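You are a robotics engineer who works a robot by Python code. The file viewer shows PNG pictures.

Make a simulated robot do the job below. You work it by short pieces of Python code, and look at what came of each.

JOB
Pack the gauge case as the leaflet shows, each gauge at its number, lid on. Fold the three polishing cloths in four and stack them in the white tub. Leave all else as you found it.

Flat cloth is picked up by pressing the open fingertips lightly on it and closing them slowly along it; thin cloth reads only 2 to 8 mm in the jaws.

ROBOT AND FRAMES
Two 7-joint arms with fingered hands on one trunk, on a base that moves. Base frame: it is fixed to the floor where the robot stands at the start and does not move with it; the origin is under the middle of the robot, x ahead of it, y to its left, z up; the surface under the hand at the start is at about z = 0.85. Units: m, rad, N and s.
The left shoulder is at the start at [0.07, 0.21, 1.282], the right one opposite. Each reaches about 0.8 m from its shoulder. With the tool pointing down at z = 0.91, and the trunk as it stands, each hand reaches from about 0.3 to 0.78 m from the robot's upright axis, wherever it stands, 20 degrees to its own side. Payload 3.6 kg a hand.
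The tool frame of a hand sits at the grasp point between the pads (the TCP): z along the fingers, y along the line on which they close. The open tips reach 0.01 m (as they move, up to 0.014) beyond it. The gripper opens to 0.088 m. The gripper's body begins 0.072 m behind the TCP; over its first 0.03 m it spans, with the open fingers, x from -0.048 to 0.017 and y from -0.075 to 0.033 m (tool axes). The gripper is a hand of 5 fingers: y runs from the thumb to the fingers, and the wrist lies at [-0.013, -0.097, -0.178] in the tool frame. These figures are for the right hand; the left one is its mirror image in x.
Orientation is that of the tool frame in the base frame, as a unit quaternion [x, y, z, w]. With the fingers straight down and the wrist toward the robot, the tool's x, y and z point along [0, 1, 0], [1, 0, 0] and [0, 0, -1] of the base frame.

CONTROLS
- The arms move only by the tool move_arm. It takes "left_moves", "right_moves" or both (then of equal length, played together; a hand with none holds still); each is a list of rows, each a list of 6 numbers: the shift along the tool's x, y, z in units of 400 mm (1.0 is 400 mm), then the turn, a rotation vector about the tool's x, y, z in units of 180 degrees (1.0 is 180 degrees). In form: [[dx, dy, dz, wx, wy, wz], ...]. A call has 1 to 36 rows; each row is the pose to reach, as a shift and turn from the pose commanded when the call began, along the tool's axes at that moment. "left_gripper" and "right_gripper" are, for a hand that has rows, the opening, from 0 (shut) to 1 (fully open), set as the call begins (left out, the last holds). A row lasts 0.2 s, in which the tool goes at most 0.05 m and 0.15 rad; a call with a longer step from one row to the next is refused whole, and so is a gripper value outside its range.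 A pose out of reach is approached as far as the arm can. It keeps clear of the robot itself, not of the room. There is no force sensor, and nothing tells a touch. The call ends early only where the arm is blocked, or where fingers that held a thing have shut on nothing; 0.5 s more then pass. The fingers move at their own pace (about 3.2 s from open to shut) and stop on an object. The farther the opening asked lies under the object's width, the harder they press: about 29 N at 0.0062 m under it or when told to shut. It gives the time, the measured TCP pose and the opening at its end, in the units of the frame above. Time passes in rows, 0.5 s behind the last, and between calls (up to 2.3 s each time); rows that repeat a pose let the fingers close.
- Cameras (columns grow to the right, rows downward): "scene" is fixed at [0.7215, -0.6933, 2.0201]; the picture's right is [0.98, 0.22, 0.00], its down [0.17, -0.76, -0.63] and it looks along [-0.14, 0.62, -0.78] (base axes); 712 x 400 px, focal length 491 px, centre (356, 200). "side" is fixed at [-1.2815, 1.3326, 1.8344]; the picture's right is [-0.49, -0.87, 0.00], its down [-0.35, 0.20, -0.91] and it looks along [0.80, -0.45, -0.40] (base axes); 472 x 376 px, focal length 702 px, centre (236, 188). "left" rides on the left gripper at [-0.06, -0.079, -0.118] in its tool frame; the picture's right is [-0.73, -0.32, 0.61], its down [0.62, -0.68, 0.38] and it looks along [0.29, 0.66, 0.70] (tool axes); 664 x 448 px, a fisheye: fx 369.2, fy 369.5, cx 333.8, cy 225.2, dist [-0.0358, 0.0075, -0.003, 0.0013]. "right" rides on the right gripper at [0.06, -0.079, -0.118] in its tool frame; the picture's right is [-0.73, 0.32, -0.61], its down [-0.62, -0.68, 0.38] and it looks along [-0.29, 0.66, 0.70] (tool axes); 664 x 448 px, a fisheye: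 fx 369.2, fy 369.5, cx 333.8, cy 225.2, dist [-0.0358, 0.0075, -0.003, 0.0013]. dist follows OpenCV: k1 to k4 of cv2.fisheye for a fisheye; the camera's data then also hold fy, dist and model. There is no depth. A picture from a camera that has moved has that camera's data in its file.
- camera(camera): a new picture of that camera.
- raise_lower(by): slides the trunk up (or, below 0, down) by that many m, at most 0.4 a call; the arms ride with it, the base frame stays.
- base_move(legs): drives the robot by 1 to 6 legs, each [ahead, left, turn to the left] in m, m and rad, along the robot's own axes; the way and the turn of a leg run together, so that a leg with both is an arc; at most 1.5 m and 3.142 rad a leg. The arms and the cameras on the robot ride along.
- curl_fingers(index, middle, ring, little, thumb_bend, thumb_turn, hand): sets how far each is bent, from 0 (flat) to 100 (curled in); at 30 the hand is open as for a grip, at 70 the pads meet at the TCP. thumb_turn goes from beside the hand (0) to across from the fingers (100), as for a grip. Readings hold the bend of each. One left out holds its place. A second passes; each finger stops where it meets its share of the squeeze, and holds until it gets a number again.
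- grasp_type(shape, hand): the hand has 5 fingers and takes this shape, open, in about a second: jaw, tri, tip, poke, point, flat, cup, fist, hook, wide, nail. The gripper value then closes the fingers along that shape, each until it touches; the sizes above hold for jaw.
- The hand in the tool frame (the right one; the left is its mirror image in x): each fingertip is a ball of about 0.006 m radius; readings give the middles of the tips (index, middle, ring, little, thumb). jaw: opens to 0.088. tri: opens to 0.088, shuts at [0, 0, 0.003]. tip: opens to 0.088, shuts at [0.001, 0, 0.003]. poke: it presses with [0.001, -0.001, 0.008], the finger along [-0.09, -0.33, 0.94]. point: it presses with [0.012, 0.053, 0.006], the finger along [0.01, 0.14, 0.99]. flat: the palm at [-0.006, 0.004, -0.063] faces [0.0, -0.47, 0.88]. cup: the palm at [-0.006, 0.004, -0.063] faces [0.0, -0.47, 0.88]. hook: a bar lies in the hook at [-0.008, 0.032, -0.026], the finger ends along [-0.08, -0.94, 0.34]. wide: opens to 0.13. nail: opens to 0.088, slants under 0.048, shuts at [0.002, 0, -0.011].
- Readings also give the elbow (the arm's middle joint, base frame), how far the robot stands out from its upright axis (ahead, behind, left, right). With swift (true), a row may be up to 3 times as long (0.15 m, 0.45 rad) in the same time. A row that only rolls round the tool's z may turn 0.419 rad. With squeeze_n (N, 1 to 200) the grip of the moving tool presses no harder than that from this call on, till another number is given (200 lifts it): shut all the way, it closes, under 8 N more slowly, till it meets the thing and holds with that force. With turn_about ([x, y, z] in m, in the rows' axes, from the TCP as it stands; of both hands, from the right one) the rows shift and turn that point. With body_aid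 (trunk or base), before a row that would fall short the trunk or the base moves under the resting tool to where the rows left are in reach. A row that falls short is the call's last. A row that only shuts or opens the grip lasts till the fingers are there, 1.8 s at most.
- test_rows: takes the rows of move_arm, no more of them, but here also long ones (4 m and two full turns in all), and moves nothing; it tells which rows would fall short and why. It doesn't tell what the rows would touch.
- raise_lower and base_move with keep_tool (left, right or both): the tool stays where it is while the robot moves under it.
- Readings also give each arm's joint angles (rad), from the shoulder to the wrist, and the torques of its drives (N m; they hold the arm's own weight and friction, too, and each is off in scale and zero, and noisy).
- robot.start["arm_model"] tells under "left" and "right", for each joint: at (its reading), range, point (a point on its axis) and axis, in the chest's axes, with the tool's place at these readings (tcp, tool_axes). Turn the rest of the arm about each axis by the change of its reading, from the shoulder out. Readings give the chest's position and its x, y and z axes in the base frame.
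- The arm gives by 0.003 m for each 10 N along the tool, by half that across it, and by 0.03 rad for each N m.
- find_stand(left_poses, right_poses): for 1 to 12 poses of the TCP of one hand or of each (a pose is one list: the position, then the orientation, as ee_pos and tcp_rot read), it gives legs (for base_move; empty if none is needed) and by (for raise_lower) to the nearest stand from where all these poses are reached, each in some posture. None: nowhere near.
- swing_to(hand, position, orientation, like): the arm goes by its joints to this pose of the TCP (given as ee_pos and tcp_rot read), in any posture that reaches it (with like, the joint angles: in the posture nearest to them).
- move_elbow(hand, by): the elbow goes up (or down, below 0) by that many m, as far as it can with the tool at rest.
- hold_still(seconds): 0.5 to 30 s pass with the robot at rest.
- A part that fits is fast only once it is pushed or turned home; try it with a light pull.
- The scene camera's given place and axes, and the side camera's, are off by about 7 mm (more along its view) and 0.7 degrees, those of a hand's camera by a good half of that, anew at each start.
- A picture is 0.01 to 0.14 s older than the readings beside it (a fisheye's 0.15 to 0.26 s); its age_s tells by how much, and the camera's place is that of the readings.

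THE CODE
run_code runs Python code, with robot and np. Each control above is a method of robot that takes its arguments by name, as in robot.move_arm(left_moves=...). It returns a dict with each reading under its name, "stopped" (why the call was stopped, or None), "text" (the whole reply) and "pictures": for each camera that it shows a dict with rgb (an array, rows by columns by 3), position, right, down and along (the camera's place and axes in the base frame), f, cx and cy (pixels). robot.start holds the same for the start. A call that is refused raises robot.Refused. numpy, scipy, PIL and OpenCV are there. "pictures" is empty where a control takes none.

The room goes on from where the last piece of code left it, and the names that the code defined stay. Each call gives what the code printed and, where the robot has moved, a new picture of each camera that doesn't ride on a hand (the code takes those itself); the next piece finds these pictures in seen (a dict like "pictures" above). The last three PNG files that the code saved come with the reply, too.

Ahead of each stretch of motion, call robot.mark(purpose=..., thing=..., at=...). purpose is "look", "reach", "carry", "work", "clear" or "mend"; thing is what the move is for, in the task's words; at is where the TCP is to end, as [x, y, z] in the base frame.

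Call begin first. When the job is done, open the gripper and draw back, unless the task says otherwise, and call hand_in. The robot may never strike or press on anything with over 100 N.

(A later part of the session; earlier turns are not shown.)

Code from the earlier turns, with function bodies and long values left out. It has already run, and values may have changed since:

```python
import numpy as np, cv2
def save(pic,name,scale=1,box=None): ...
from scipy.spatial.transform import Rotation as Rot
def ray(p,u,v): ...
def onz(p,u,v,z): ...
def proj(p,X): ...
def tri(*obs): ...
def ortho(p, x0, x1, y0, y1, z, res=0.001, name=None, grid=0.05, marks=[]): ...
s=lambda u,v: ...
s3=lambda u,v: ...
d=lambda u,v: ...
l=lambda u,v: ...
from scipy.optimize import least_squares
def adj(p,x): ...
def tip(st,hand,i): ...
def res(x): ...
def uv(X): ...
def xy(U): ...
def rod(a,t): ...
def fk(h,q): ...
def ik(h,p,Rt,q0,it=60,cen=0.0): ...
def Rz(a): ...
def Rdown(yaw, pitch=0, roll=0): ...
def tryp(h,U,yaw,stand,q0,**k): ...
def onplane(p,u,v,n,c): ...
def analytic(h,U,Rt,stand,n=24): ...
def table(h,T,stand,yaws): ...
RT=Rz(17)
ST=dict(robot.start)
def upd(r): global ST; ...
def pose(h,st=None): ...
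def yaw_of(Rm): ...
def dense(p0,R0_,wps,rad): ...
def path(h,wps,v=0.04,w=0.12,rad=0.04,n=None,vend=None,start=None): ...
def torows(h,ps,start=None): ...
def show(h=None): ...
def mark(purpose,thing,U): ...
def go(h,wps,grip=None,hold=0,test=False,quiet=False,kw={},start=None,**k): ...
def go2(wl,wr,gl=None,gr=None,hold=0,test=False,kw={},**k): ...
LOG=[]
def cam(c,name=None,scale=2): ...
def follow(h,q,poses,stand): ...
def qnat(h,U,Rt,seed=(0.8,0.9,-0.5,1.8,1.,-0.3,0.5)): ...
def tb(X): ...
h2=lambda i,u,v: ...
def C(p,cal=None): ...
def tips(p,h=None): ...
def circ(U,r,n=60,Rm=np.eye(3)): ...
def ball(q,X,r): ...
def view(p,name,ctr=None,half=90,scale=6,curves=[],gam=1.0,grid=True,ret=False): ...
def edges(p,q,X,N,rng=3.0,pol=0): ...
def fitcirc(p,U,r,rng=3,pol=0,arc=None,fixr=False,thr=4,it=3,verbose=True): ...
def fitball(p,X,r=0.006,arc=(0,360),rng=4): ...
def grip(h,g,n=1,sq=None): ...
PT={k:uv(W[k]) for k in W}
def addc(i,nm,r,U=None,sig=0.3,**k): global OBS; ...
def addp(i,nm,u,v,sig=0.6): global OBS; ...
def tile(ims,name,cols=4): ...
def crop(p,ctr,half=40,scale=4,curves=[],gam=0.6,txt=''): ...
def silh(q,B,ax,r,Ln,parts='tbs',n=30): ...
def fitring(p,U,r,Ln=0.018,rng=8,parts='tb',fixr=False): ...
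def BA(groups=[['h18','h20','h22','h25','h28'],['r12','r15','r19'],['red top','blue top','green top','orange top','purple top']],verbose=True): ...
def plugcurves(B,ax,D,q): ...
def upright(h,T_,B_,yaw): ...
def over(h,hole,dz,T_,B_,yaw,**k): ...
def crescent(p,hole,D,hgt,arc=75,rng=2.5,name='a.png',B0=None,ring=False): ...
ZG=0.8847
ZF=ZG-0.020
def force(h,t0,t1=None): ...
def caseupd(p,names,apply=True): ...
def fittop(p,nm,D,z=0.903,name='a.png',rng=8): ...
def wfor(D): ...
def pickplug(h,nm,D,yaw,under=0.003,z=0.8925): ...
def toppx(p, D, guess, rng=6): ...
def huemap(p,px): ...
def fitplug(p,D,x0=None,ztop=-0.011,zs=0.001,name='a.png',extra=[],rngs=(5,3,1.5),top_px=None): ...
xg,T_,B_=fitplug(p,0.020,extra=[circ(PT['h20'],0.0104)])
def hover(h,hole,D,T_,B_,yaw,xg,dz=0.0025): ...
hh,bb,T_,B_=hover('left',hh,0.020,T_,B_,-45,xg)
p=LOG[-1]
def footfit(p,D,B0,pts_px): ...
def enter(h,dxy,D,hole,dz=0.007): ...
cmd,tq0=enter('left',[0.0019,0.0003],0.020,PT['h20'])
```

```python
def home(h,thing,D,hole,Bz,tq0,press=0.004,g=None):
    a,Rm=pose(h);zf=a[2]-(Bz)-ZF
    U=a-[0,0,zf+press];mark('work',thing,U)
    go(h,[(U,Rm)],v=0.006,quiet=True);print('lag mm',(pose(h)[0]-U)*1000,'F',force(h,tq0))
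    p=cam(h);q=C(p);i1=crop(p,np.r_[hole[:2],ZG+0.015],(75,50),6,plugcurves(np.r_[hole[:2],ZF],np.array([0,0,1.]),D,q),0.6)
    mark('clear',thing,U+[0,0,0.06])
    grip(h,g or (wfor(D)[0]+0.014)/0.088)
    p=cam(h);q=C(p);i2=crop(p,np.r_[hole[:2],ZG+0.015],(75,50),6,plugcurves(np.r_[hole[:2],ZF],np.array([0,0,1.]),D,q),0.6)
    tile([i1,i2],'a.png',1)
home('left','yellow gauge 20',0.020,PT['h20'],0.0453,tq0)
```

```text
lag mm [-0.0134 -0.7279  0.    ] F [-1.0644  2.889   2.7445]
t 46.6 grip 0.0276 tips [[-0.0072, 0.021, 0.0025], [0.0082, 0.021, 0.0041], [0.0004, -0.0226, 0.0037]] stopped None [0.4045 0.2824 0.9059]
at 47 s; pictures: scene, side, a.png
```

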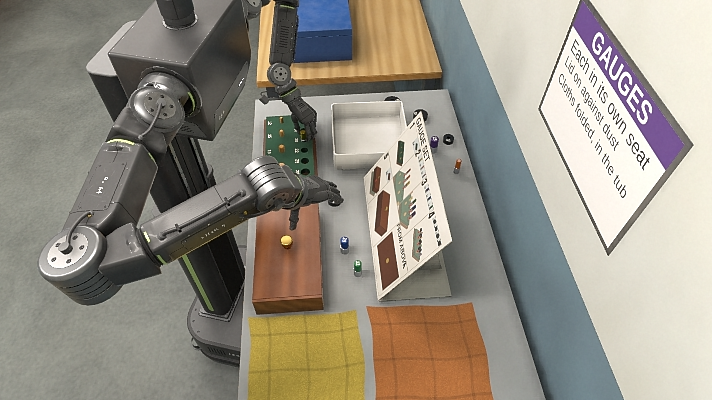

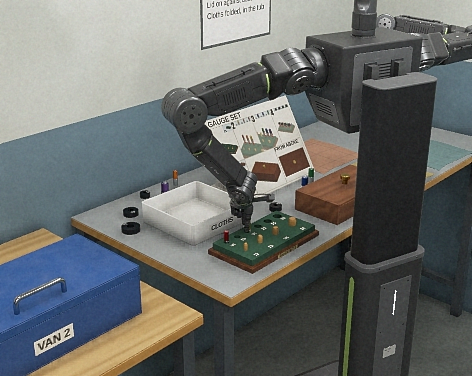

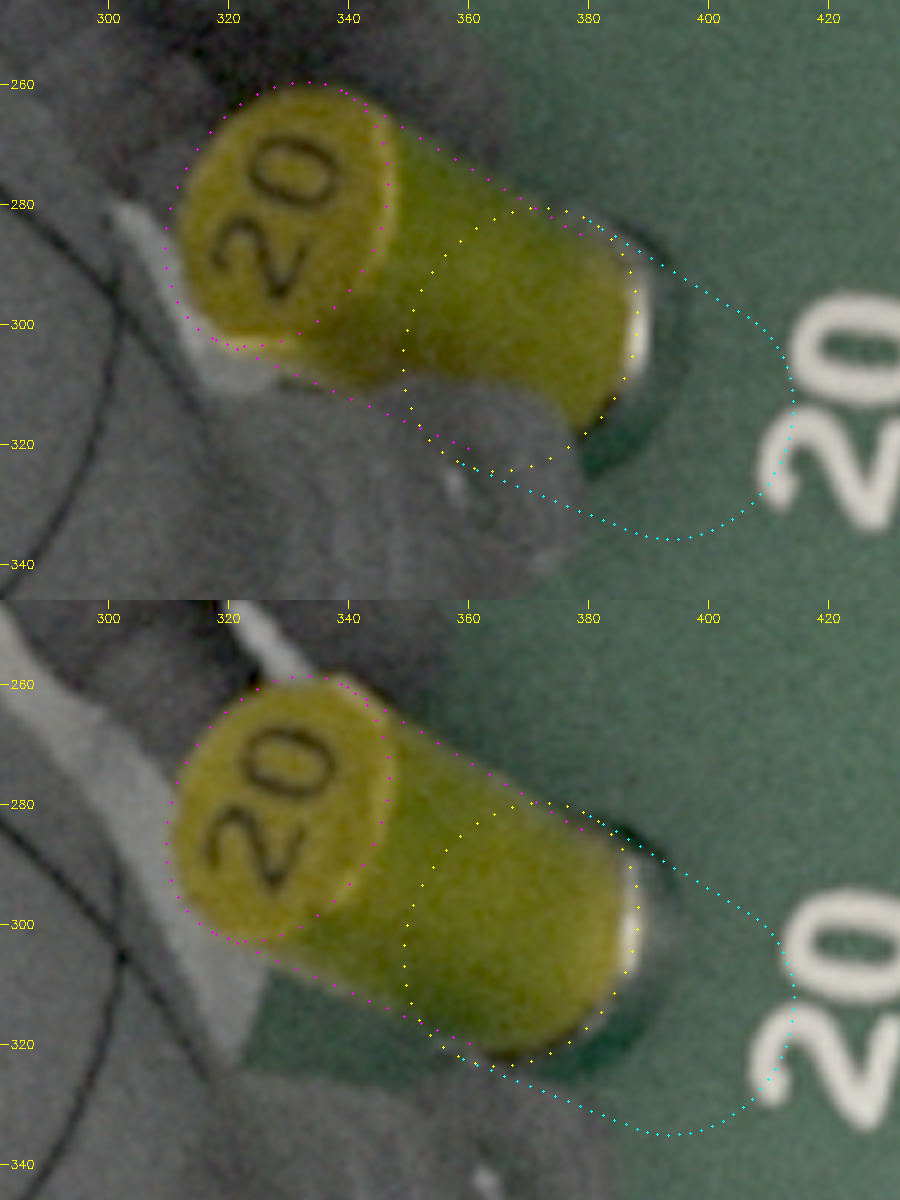

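```python
mark('reach','orange gauge 18',(0.875,0.137,0.893))
a,Rm=pose('left')
go('left',[(a+[0,0,0.06],Rm),((0.50,0.29,1.06),-45),((0.78,0.25,1.16),-50)],grip=0.36)
upd(robot.raise_lower(by=-0.18));show()
p=cam('left','l.png')
def segdist(a,b,c,d,n=25):
    A=np.linspace(a,b,n)[:,None];B=np.linspace(c,d,n)[None];return np.linalg.norm(A-B,axis=2).min()
LEAF=[(np.array([0.586,0.129,0.85]),np.array([0.7365,0.13,1.117])),(np.array([0.7365,0.13,1.117]),np.array([0.7385,-0.29,1.117])),(np.array([0.777,0.131,0.85]),np.array([0.7365,0.13,1.117]))]
def clear(h,wps,**k):
    q_=np.array(ST[h+'_joint angles']);ch=np.array(ST['chest position']);A=np.array(ST['chest axes']).T
    for U,Rm in path(h,wps,**k):
        q_,e,mg,ps=ik(h,A.T@(RT@U-ch),A.T@RT@Rm,q_);P_=tb(ps);cm=U+Rm@[-0.06 if h=='left' else 0.06,-0.079,-0.118]
        print(np.round(U,3),'e%.3f m%.2f'%(e,mg),'forearm %.3f hand %.3f cam %.3f'%tuple(min(segdist(a_,b_,*L_) for L_ in LEAF) for a_,b_ in((P_[3],P_[5]),(P_[5],U),(cm,cm))),np.round(P_[3],2))
clear('left',[((0.865,0.15,0.95),-55),((0.875,0.137,0.893),-55)])
go('left',[((0.865,0.15,0.95),-55),((0.875,0.137,0.893),-55)],test=True)
```

```text
left uvz [0.7794 0.2506 1.1602] yaw -49.8 z-axis [ 0.0004 -0.002  -1.    ] grip 0.0294 q [-0.824, 2.157, 0.332, 1.616, 2.456, -0.429, -0.67] elbow [0.494 0.446 1.482]
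t 50.0 base [0.1213, 0.1096, -0.002] chest [0.1254, 0.1105, 1.3814] stopped None
left uvz [0.7794 0.2503 0.9804] yaw -49.8 z-axis [ 0.0004 -0.002  -1.    ] grip 0.0294 q [-0.822, 2.157, 0.333, 1.618, 2.45, -0.431, -0.665] elbow [0.494 0.446 1.301]
right uvz [ 0.4389 -0.2709  1.0511] yaw 44.9 z-axis [-0.0034  0.0021 -1.    ] grip 0.0879 q [1.056, 1.511, -0.932, 2.3, 1.838, -1.07, -0.342] elbow [ 0.107 -0.456  1.195]
t 52.7 base [0.1213, 0.1096, -0.002] chest [0.1252, 0.1104, 1.2004] stopped None
[0.796 0.231 0.975] e0.000 m0.20 forearm 0.188 hand 0.107 cam 0.126 [0.51 0.43 1.29]
[0.82  0.203 0.966] e0.000 m0.06 forearm 0.163 hand 0.094 cam 0.099 [0.54 0.4  1.28]
[0.845 0.174 0.957] e0.011 m0.00 forearm 0.146 hand 0.094 cam 0.072 [0.56 0.35 1.28]
[0.866 0.149 0.938] e0.093 m0.00 forearm 0.151 hand 0.103 cam 0.055 [0.56 0.33 1.29]
[0.872 0.141 0.91 ] e0.145 m0.00 forearm 0.153 hand 0.103 cam 0.049 [0.56 0.32 1.29]
[0.875 0.137 0.893] e0.173 m0.00 forearm 0.154 hand 0.104 cam 0.046 [0.56 0.32 1.29]
6 left hand would fall short: row 4, 5, 6 (row 4: joint 1, 5 at its end (1 is at the shoulder); short by 0.037 m and 0.017 rad; another posture of the arm reaches the last pose; with body_aid the robot looks for a place from which the rows are in reach)
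left fingertips at the last pose, as now bent (base frame): [[0.809, 0.368, 0.89], [0.817, 0.379, 0.889], [0.805, 0.406, 0.94], [0.809, 0.415, 0.945], [0.779, 0.4, 0.89]]
at 53 s; pictures: scene, side, l.png
```

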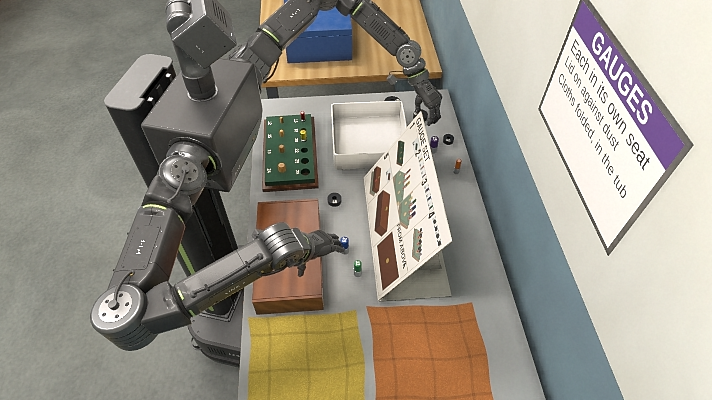

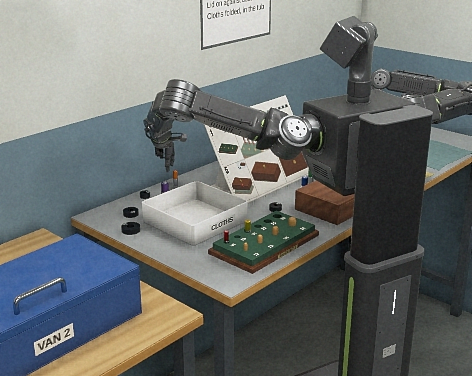

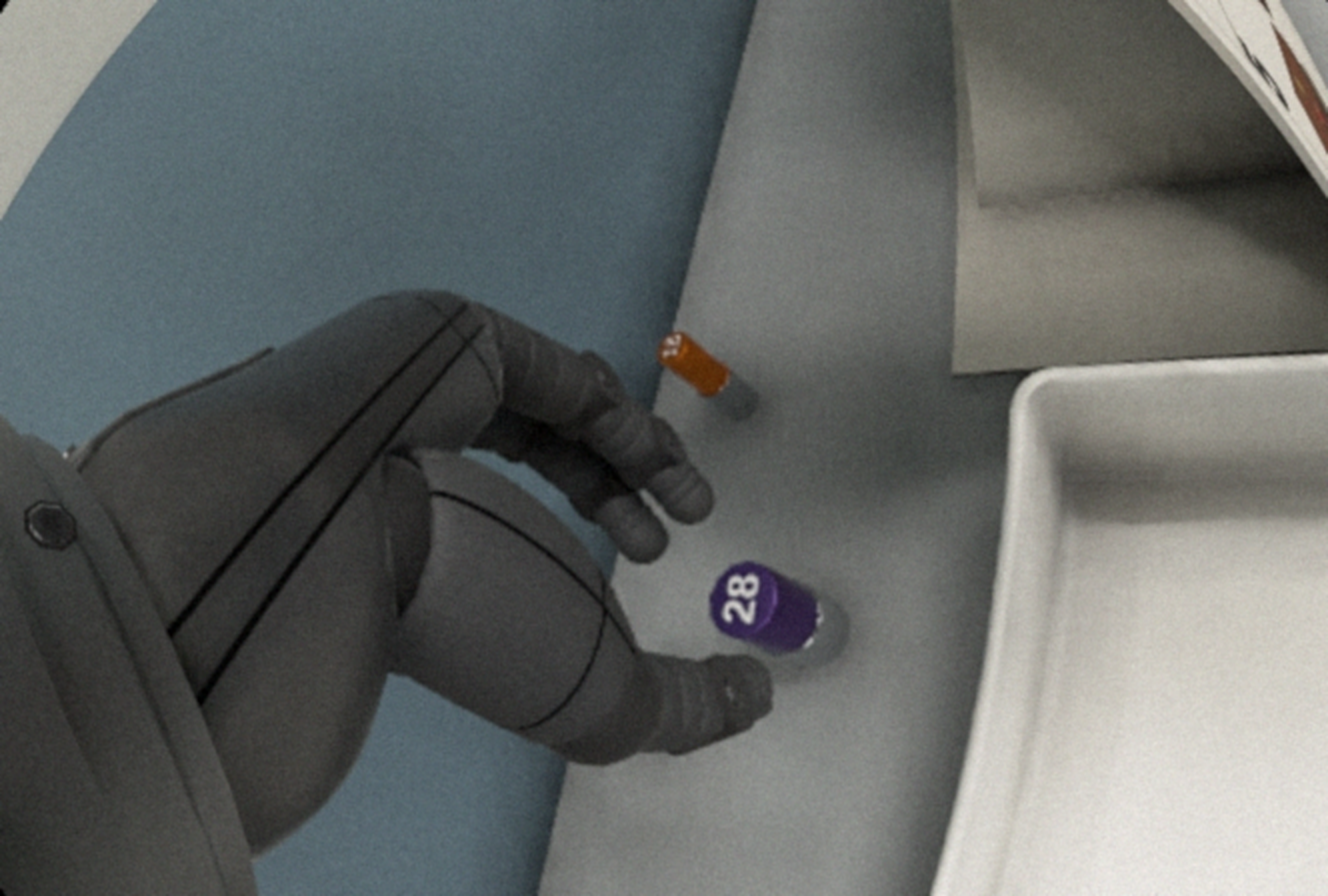

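```python
qa=np.array(ST['left_joint angles']);print(qa)
best=[]
for U in [(0.78,0.25,0.99),(0.74,0.28,1.0),(0.82,0.21,0.99)]:
  for j1 in (0.3,0.6,0.9,1.2,1.5):
    for j3 in (-1.6,-0.8,0):
        ch=np.array(ST['chest position']);A=np.array(ST['chest axes']).T
        q,e,mg,ps=ik('left',A.T@(RT@np.array(U)-ch),A.T@RT@Rdown(-50),[j1,0.9,j3,1.4,1.8,-0.5,-0.5])
        if e>1e-3 or q[1]>1.5: continue
        tr=[];cl=9
        for t in np.linspace(0,1,11):
            pp,RR,ps,_=fk('left',qa*(1-t)+q*t);tr.append(tb(pp));P_=tb(ps);cm=tb(pp+RR@[-0.06,-0.079,-0.118])
            cl=min(cl,*[segdist(a_,b_,*L_,n=10) for L_ in LEAF for a_,b_ in((P_[3],P_[5]),(P_[5],tr[-1]),(cm,cm))])
        tr=np.array(tr)
        best.append((np.linalg.norm(np.diff(tr,axis=0),axis=1).sum(),U,np.round(q,2),round(mg,2),tr.min(0),tr.max(0),round(cl,3),round(tb(ps[3])[2],2)))
best.sort(key=lambda a:a[0])
for b in best[:14]: print(b)
```

```text
[-0.822  2.157  0.333  1.618  2.45  -0.431 -0.665]
(np.float64(0.22179752276064346), (0.74, 0.28, 1.0), array([ 0.47,  1.19, -0.27,  1.76,  1.45, -1.23, -0.29]), np.float64(0.18), array([0.7261, 0.2494, 0.982 ]), array([0.7766, 0.3614, 1.0135]), np.float64(0.121), np.float64(1.11))
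(np.float64(0.2249139329298328), (0.74, 0.28, 1.0), array([ 0.51,  1.24, -0.35,  1.76,  1.49, -1.18, -0.29]), np.float64(0.24), array([0.7269, 0.2494, 0.982 ]), array([0.7766, 0.3632, 1.0141]), np.float64(0.121), np.float64(1.12))
(np.float64(0.22558717276494172), (0.74, 0.28, 1.0), array([ 0.52,  1.24, -0.36,  1.76,  1.5 , -1.17, -0.29]), np.float64(0.24), array([0.727 , 0.2494, 0.982 ]), array([0.7766, 0.3635, 1.0142]), np.float64(0.121), np.float64(1.12))
(np.float64(0.2264570019305883), (0.74, 0.28, 1.0), array([ 0.53,  1.25, -0.38,  1.76,  1.5 , -1.16, -0.29]), np.float64(0.25), array([0.7271, 0.2494, 0.982 ]), array([0.7766, 0.364 , 1.0143]), np.float64(0.121), np.float64(1.12))
(np.float64(0.22748231824961598), (0.74, 0.28, 1.0), array([ 0.54,  1.26, -0.4 ,  1.76,  1.51, -1.15, -0.29]), np.float64(0.26), array([0.7272, 0.2494, 0.982 ]), array([0.7766, 0.3645, 1.0145]), np.float64(0.121), np.float64(1.13))
(np.float64(0.2551626621755681), (0.74, 0.28, 1.0), array([ 0.78,  1.36, -0.73,  1.76,  1.61, -1.03, -0.29]), np.float64(0.38), array([0.7275, 0.2494, 0.982 ]), array([0.7766, 0.3777, 1.0182]), np.float64(0.121), np.float64(1.16))
(np.float64(0.27070229424373615), (0.74, 0.28, 1.0), array([ 0.9 ,  1.38, -0.88,  1.76,  1.64, -1.  , -0.29]), np.float64(0.42), array([0.7268, 0.2494, 0.982 ]), array([0.7766, 0.3846, 1.0199]), np.float64(0.121), np.float64(1.17))
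(np.float64(0.2826247296700683), (0.74, 0.28, 1.0), array([ 1.  ,  1.39, -1.  ,  1.76,  1.65, -0.97, -0.29]), np.float64(0.44), array([0.7261, 0.2494, 0.982 ]), array([0.7766, 0.3897, 1.0212]), np.float64(0.121), np.float64(1.17))
(np.float64(0.2918070873779843), (0.74, 0.28, 1.0), array([ 1.07,  1.4 , -1.08,  1.76,  1.67, -0.96, -0.29]), np.float64(0.46), array([0.7254, 0.2494, 0.982 ]), array([0.7766, 0.3936, 1.022 ]), np.float64(0.121), np.float64(1.18))
(np.float64(0.2981092965057961), (0.74, 0.28, 1.0), array([ 1.12,  1.41, -1.14,  1.76,  1.68, -0.95, -0.29]), np.float64(0.47), array([0.7249, 0.2494, 0.982 ]), array([0.7766, 0.3961, 1.0226]), np.float64(0.121), np.float64(1.18))
(np.float64(0.30002533692967065), (0.74, 0.28, 1.0), array([ 1.14,  1.41, -1.16,  1.76,  1.68, -0.95, -0.29]), np.float64(0.47), array([0.7248, 0.2494, 0.982 ]), array([0.7766, 0.3969, 1.0228]), np.float64(0.121), np.float64(1.18))
(np.float64(0.31639827782012725), (0.78, 0.25, 0.99), array([ 0.69,  1.03, -0.43,  1.6 ,  1.35, -1.27, -0.32]), np.float64(0.14), array([0.7442, 0.2494, 0.9707]), array([0.78  , 0.3899, 1.0138]), np.float64(0.121), np.float64(1.09))
(np.float64(0.31751139220490093), (0.78, 0.25, 0.99), array([ 0.71,  1.05, -0.47,  1.6 ,  1.37, -1.25, -0.31]), np.float64(0.16), array([0.7443, 0.2494, 0.9708]), array([0.78  , 0.3905, 1.0139]), np.float64(0.121), np.float64(1.09))
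(np.float64(0.31901278341176625), (0.78, 0.25, 0.99), array([ 0.73,  1.07, -0.51,  1.6 ,  1.39, -1.23, -0.31]), np.float64(0.19), array([0.7445, 0.2494, 0.9709]), array([0.78  , 0.3912, 1.0141]), np.float64(0.121), np.float64(1.1))
at 53 s; pictures: none, as the robot has not moved
```

```python
def swing(h,U,Rt,like):
    upd(robot.swing_to(hand=h,position=list(map(float,RT@np.array(U))),orientation=list(map(float,Rot.from_matrix(RT@Rt).as_quat())),like=list(map(float,like))));show(h)
ch=np.array(ST['chest position']);A=np.array(ST['chest axes']).T
U=np.array((0.78,0.25,1.0))
q,e,mg,ps=ik('left',A.T@(RT@U-ch),A.T@RT@Rdown(-52),[0.9,1.2,-0.75,1.6,1.5,-1.05,-0.3]);print(q,mg,tb(ps[3]))
mark('mend','orange gauge 18',U)
swing('left',U,Rdown(-52),q)
p=cam('left');fittop(p,'purple top',0.028,name='b.png');fittop(p,'orange top',0.018)
clear('left',[((0.865,0.15,0.95),-55),((0.875,0.137,0.893),-55)])
go('left',[((0.865,0.15,0.95),-55),((0.875,0.137,0.893),-55)],test=True)
```

```text
[ 0.9172  1.1605 -0.7738  1.5849  1.528  -1.138  -0.3347] 0.2757305775402876 [0.4768 0.4731 1.1321]
left uvz [0.7803 0.2495 0.9999] yaw -51.9 z-axis [-0.0004  0.002  -1.    ] grip 0.0294 q [0.913, 1.164, -0.768, 1.599, 1.52, -1.14, -0.321] elbow [0.477 0.475 1.132]
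t 55.7 base [0.1213, 0.1096, -0.002] chest [0.125, 0.1105, 1.2014] stopped None
purple top [0.819  0.2363] moved [-0.1017  1.0274] 56 med 0.38 mean 0.30
orange top [0.878  0.1363] moved [ 2.92   -0.8424] 60 med 0.13 mean 0.10
[0.793 0.234 0.992] e0.000 m0.27 forearm 0.196 hand 0.110 cam 0.133 [0.49 0.46 1.12]
[0.813 0.211 0.981] e0.000 m0.26 forearm 0.173 hand 0.098 cam 0.108 [0.51 0.43 1.11]
[0.834 0.186 0.968] e0.000 m0.27 forearm 0.153 hand 0.093 cam 0.085 [0.53 0.4  1.11]
[0.855 0.162 0.955] e0.000 m0.28 forearm 0.138 hand 0.098 cam 0.064 [0.54 0.37 1.1 ]
[0.868 0.146 0.93 ] e0.000 m0.32 forearm 0.127 hand 0.103 cam 0.053 [0.55 0.34 1.1 ]
[0.873 0.14  0.907] e0.000 m0.37 forearm 0.121 hand 0.103 cam 0.049 [0.55 0.33 1.09]
[0.875 0.137 0.893] e0.000 m0.39 forearm 0.117 hand 0.102 cam 0.046 [0.55 0.32 1.09]
7 every row is in reach
left fingertips at the last pose, as now bent (base frame): [[0.809, 0.368, 0.89], [0.818, 0.379, 0.889], [0.805, 0.406, 0.94], [0.809, 0.415, 0.945], [0.779, 0.4, 0.89]]
at 56 s; pictures: scene, side, b.png, a.png
```

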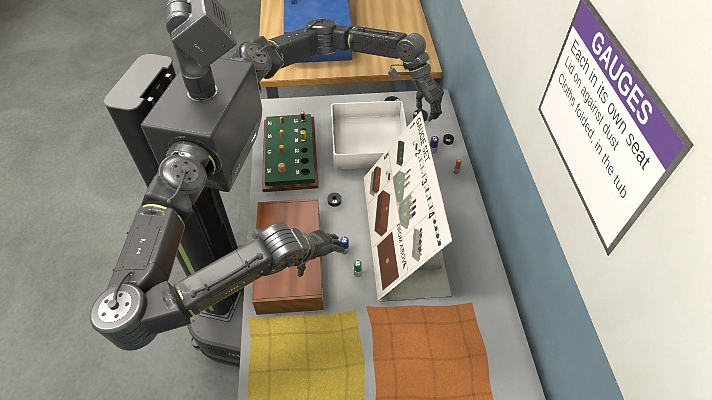

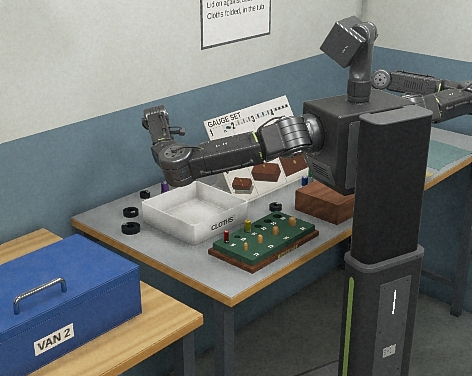

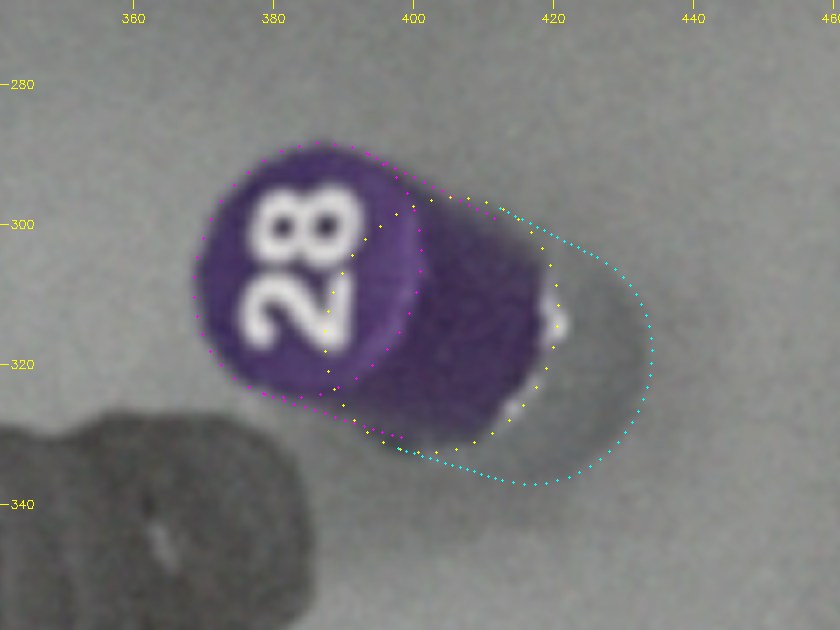

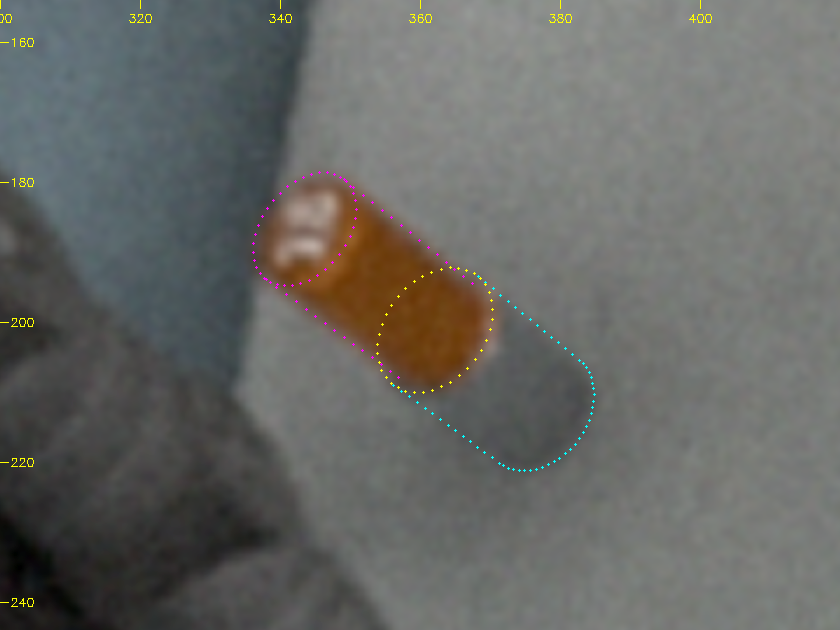

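```python
mark('reach','orange gauge 18',(0.877,0.136,0.893))
go('left',[((0.86,0.155,0.96),-55),((0.876,0.137,0.935),-55)],grip=0.36)
p=cam('left');fittop(p,'orange top',0.018,name='b.png',rng=5)
```

```text
left uvz [0.8757 0.1364 0.935 ] yaw -55.3 z-axis [-0.0036 -0.0026 -1.    ] grip 0.0294 q [1.103, 0.625, -0.864, 0.955, 1.354, -1.107, -0.562] elbow [0.557 0.334 1.101]
t 57.3 base [0.1213, 0.1096, -0.002] chest [0.1258, 0.1099, 1.2014] stopped None
orange top [0.8763 0.138 ] moved [-1.7023  1.6495] 60 med 0.21 mean 0.12
at 57 s; pictures: scene, side, b.png
```

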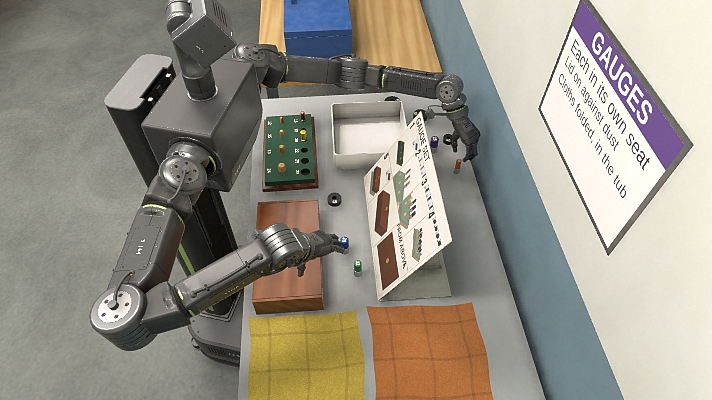

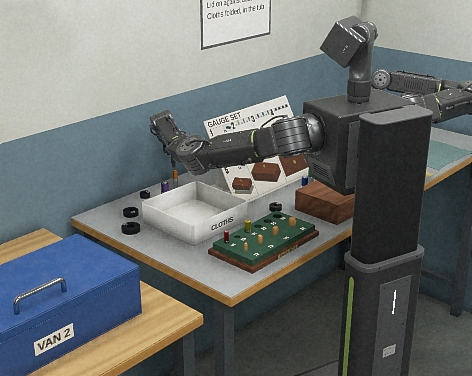

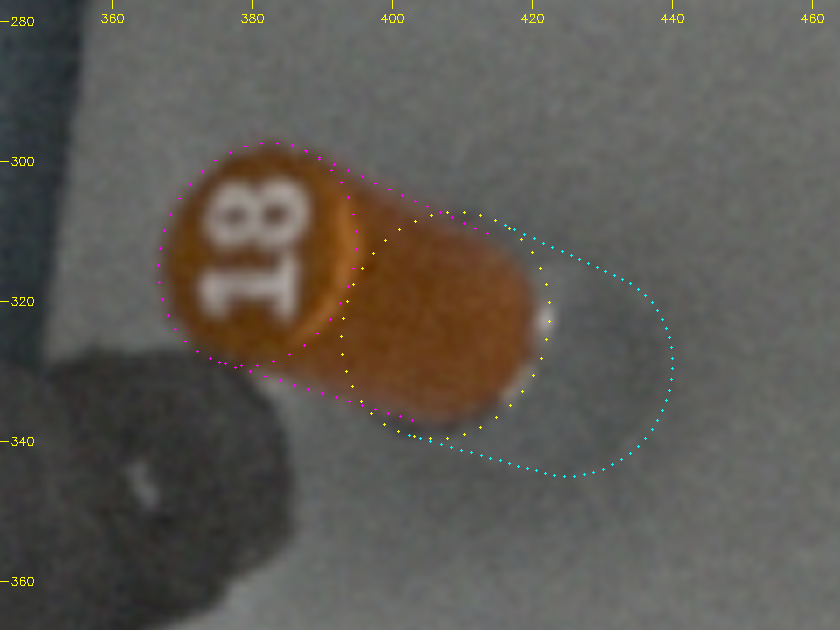

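```python
print(wfor(0.018))
PT['orange top'][:2]+=[-0.0003,0.0]
zg=pickplug('left','orange top',0.018,-55,under=0.004)
```

```text
(np.float64(0.013293101396951553), np.float64(0.0010534493015242246))
left uvz [0.8757 0.1395 0.8922] yaw -54.8 z-axis [ 0.0043 -0.0013 -1.    ] grip 0.0294 q [1.058, 0.607, -0.901, 0.894, 1.386, -1.012, -0.62] elbow [0.554 0.33  1.087]
t 58.3 base [0.1214, 0.1096, -0.002] chest [0.1257, 0.11, 1.2008] stopped None
t 59.9 grip 0.0096 tips [[-0.0072, 0.0113, 0.0029], [0.0076, 0.011, 0.0028], [0.0003, -0.0111, 0.0019]] stopped None [0.8757 0.1393 0.8924]
at 60 s; pictures: scene, side, a.png
```

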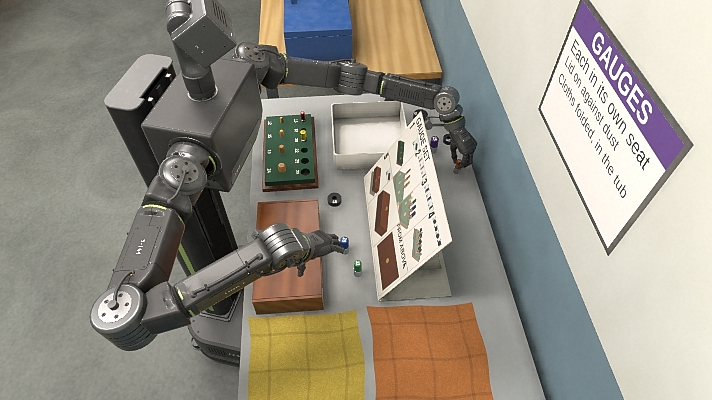

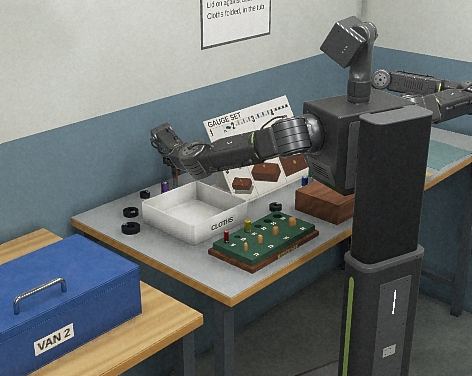

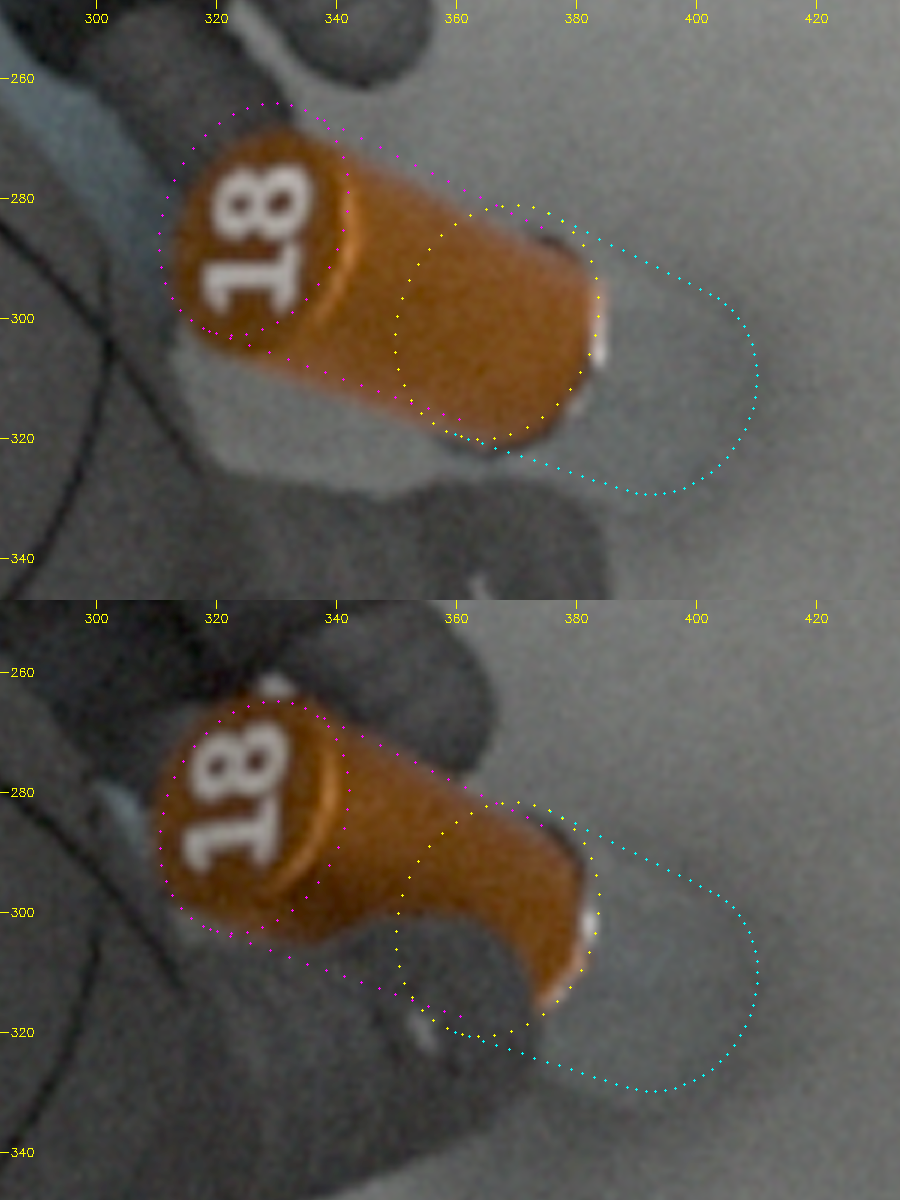

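```python
mark('carry','orange gauge 18',PT['h18']+[0,0,0.025])
a,Rm=pose('left')
go('left',[(a+[0,0,0.075],-55),((0.79,0.27,0.985),-50)])
upd(robot.raise_lower(by=0.18));show('left')
def safe(h,wps,**k):
    t=robot.test_rows(**{h+'_moves':torows(h,path(h,wps,**{a:b for a,b in k.items() if a in('v','w','rad','vend','start')}))})['text']
    if not t.startswith('every row'): print(t);raise RuntimeError('out of reach')
    return go(h,wps,**k)
safe('left',[(PT['h18']+[0.04,0.0,0.12],-45),(PT['h18']+[0,0,0.09],-45),(PT['h18']+[0,0,0.056],-45)])
print(ST['left_fingertips'])
p=cam('left');caseupd(p,['h22','h25','h28'])
xg,T_,B_=fitplug(p,0.018,extra=[circ(PT['h18'],0.0094)],ztop=-0.0115)
Bw=pose('left')[0]+pose('left')[1]@B_
hh,bb=crescent(p,PT['h18'],0.018,Bw[2]-ZG,name='b.png',B0=Bw[:2])
```

```text
left uvz [0.7904 0.2696 0.9857] yaw -50.4 z-axis [-0.0004  0.002  -1.    ] grip 0.0102 q [0.89, 1.175, -0.777, 1.538, 1.539, -1.103, -0.375] elbow [0.473 0.477 1.131]
t 62.0 base [0.1214, 0.1096, -0.002] chest [0.1252, 0.1106, 1.2016] stopped None
left uvz [0.7907 0.2697 1.1652] yaw -49.9 z-axis [-0.0028  0.0035 -1.    ] grip 0.0096 q [0.901, 1.18, -0.792, 1.541, 1.539, -1.096, -0.361] elbow [0.474 0.478 1.313]
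t 64.8 base [0.1213, 0.1096, -0.002] chest [0.1258, 0.1107, 1.3811] stopped None
left uvz [0.4009 0.3278 0.9402] yaw -45.2 z-axis [ 0.0048 -0.0029 -1.    ] grip 0.0099 q [1.127, 1.707, -2.581, 2.241, -1.096, -0.466, 1.953] elbow [0.335 0.553 1.371]
t 68.3 base [0.1214, 0.1096, -0.002] chest [0.1237, 0.1106, 1.3819] stopped None
[[-0.0072, 0.0113, 0.0029], [0.0078, 0.0101, 0.0034], [0.0212, -0.0052, -0.0505], [0.0313, -0.006, -0.0564], [0.0, -0.0119, 0.0032]]
   h22 [-1.1544 -0.2036] 22.6
   h25 [-1.2276 -0.0808] 25.4
   h28 [-1.1405  0.0222] 28.4
case shift [-1.1742 -0.0874] turn deg 0.01
tips centre [-0.0005  0.0007]
in hand top [-0.0006  0.0002 -0.0113] bot [0.0008 0.0002 0.0437] tilt 1.4 tipdist [0.0131 0.0127 0.0121] | world bot [0.4018 0.3281 0.8965] lean [-1.2946 -0.8345]
   [0.3999 0.3266] 50 med 0.11
   [0.4017 0.3282] 36 med 0.24
foot - seat (mm) [1.7953 1.6052] per mm of extra height [-0.5522  0.0868]
at 68 s; pictures: scene, side, a.png, b.png
```

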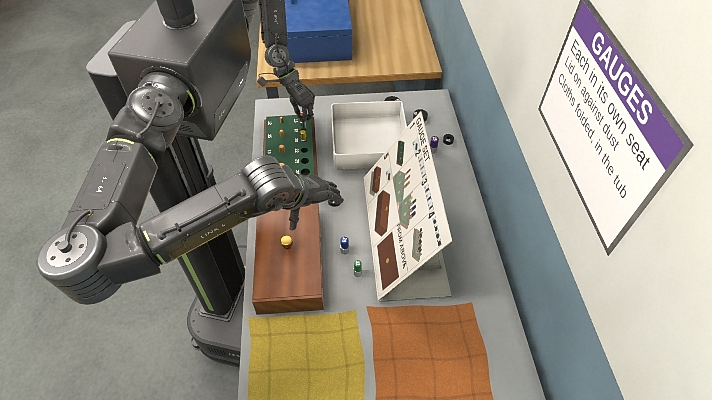

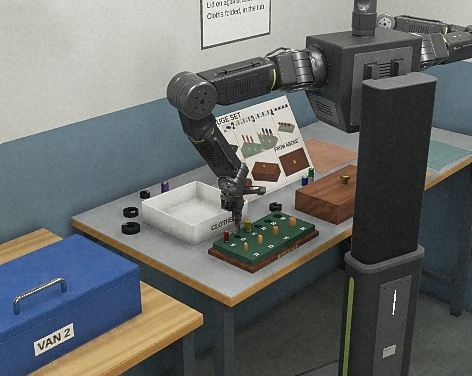

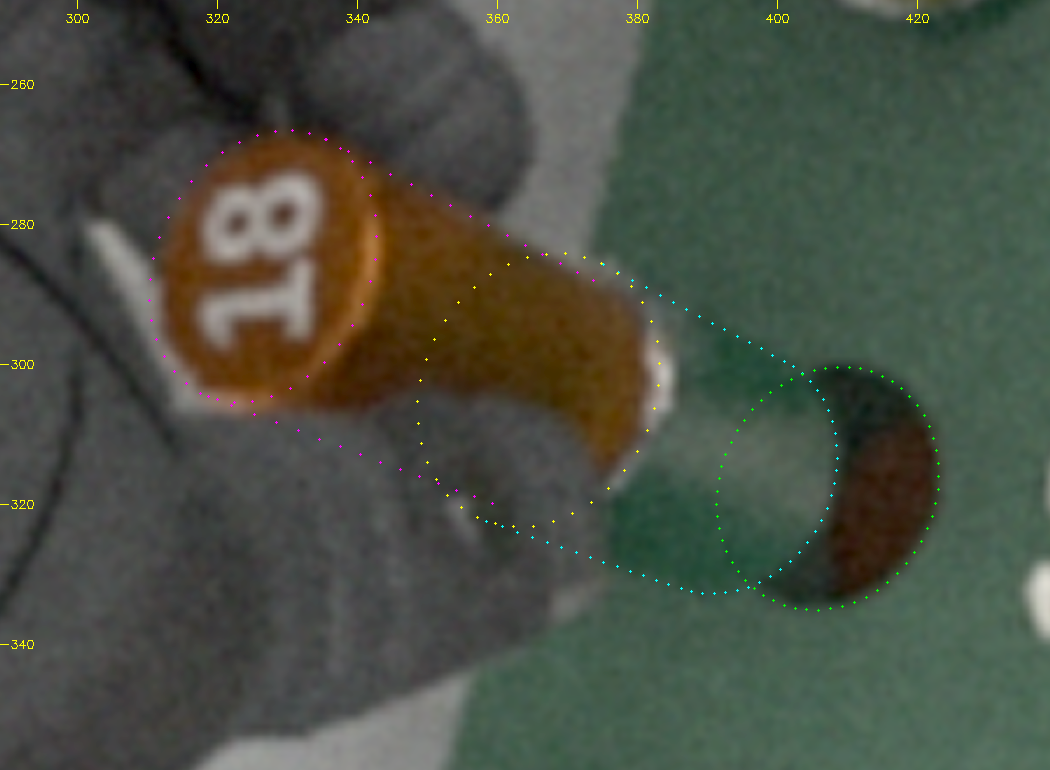

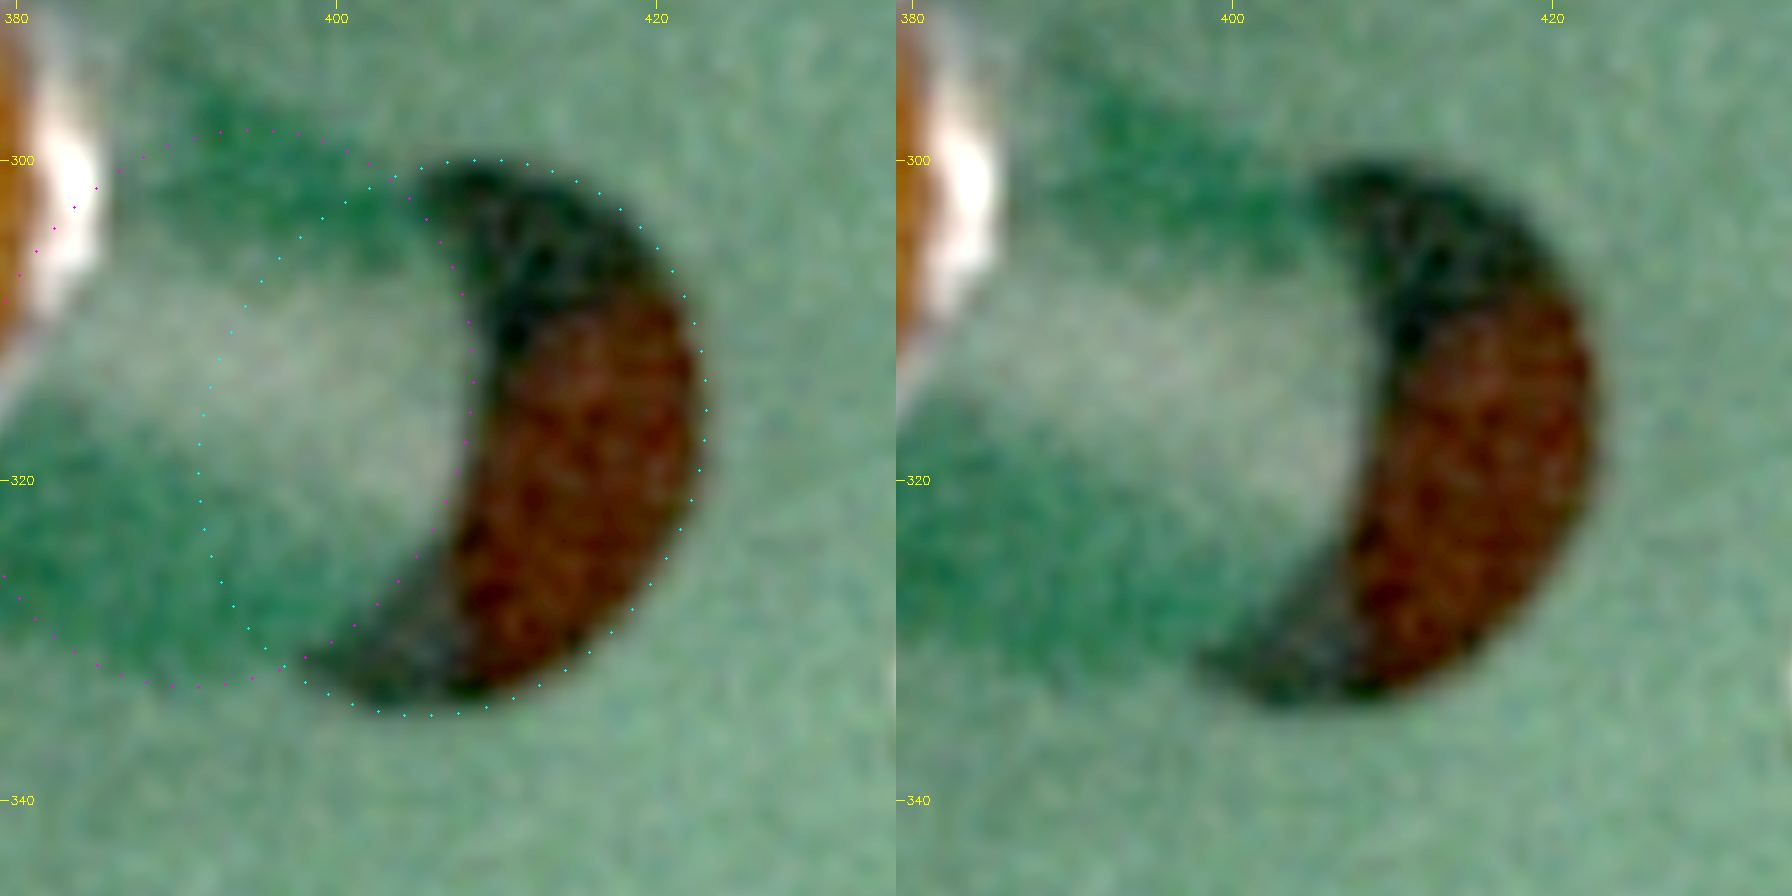

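```python
hh,bb,T_,B_=hover('left',hh,0.018,T_,B_,-45,xg,dz=0.004)
caseupd(LOG[-1],['h22','h25'],apply=False);print(PT['h18'])
```

```text
left uvz [0.3999 0.3275 0.9318] yaw -45.3 z-axis [-0.0224 -0.0179 -0.9996] grip 0.0099 q [1.117, 1.665, -2.581, 2.208, -1.124, -0.463, 2.026] elbow [0.346 0.55  1.366]
t 69.2 base [0.1213, 0.1096, -0.002] chest [0.1239, 0.1107, 1.3819] stopped None
in hand top [-0.0008  0.0001 -0.0112] bot [0.0007 0.0003 0.0438] tilt 1.6 tipdist [0.0131 0.0129 0.0121] | world bot [0.3997 0.327  0.888 ] lean [0.0149 0.0429]
   [0.3999 0.3261] 50 med 0.13
   [0.3996 0.3268] 41 med 0.15
foot - seat (mm) [-0.2813  0.7284] per mm of extra height [-0.558   0.0993]
   h22 [ 0.216  -0.8644] 22.7
   h25 [ 0.1641 -0.9751] 25.7
case shift [ 0.1901 -0.9198] turn deg 0.00
[0.3998 0.3268 0.8846]
at 69 s; pictures: scene, side, a.png, b.png
```

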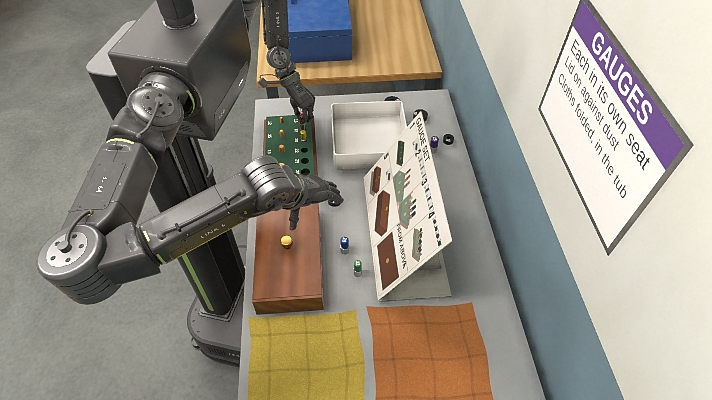

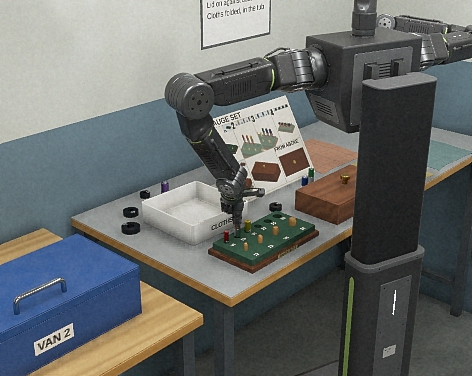

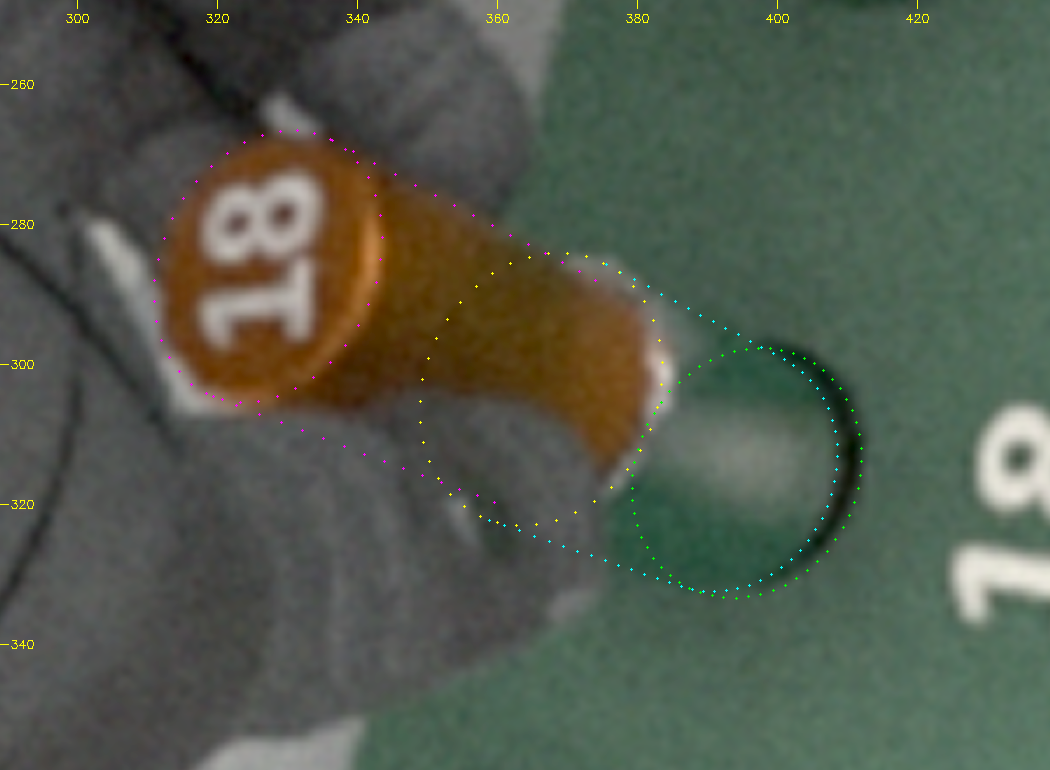

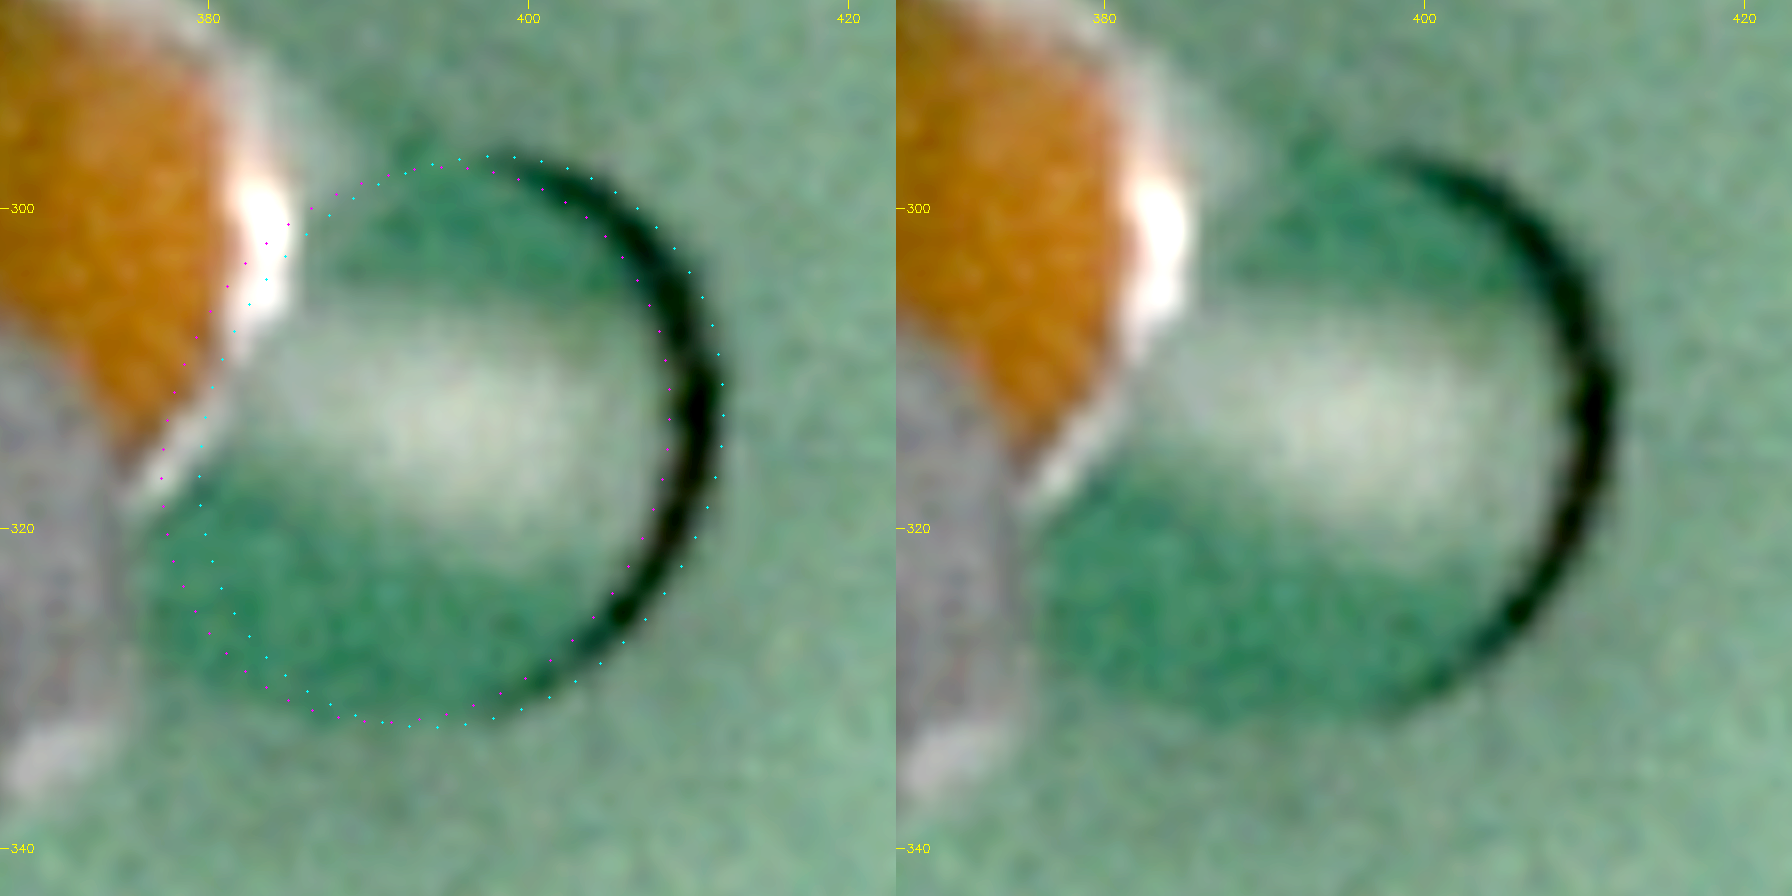

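```python
cmd,tq0=enter('left',(hh-bb)[:2],0.018,hh,dz=0.009)
```

```text
lag mm [ 0.3827 -0.5203  0.6   ] F [-1.178   3.0585  5.3626] [[-0.0072, 0.0113, 0.0029], [0.0078, 0.0101, 0.0034], [0.0, -0.0119, 0.0032]] None
at 70 s; pictures: scene, side, a.png
```

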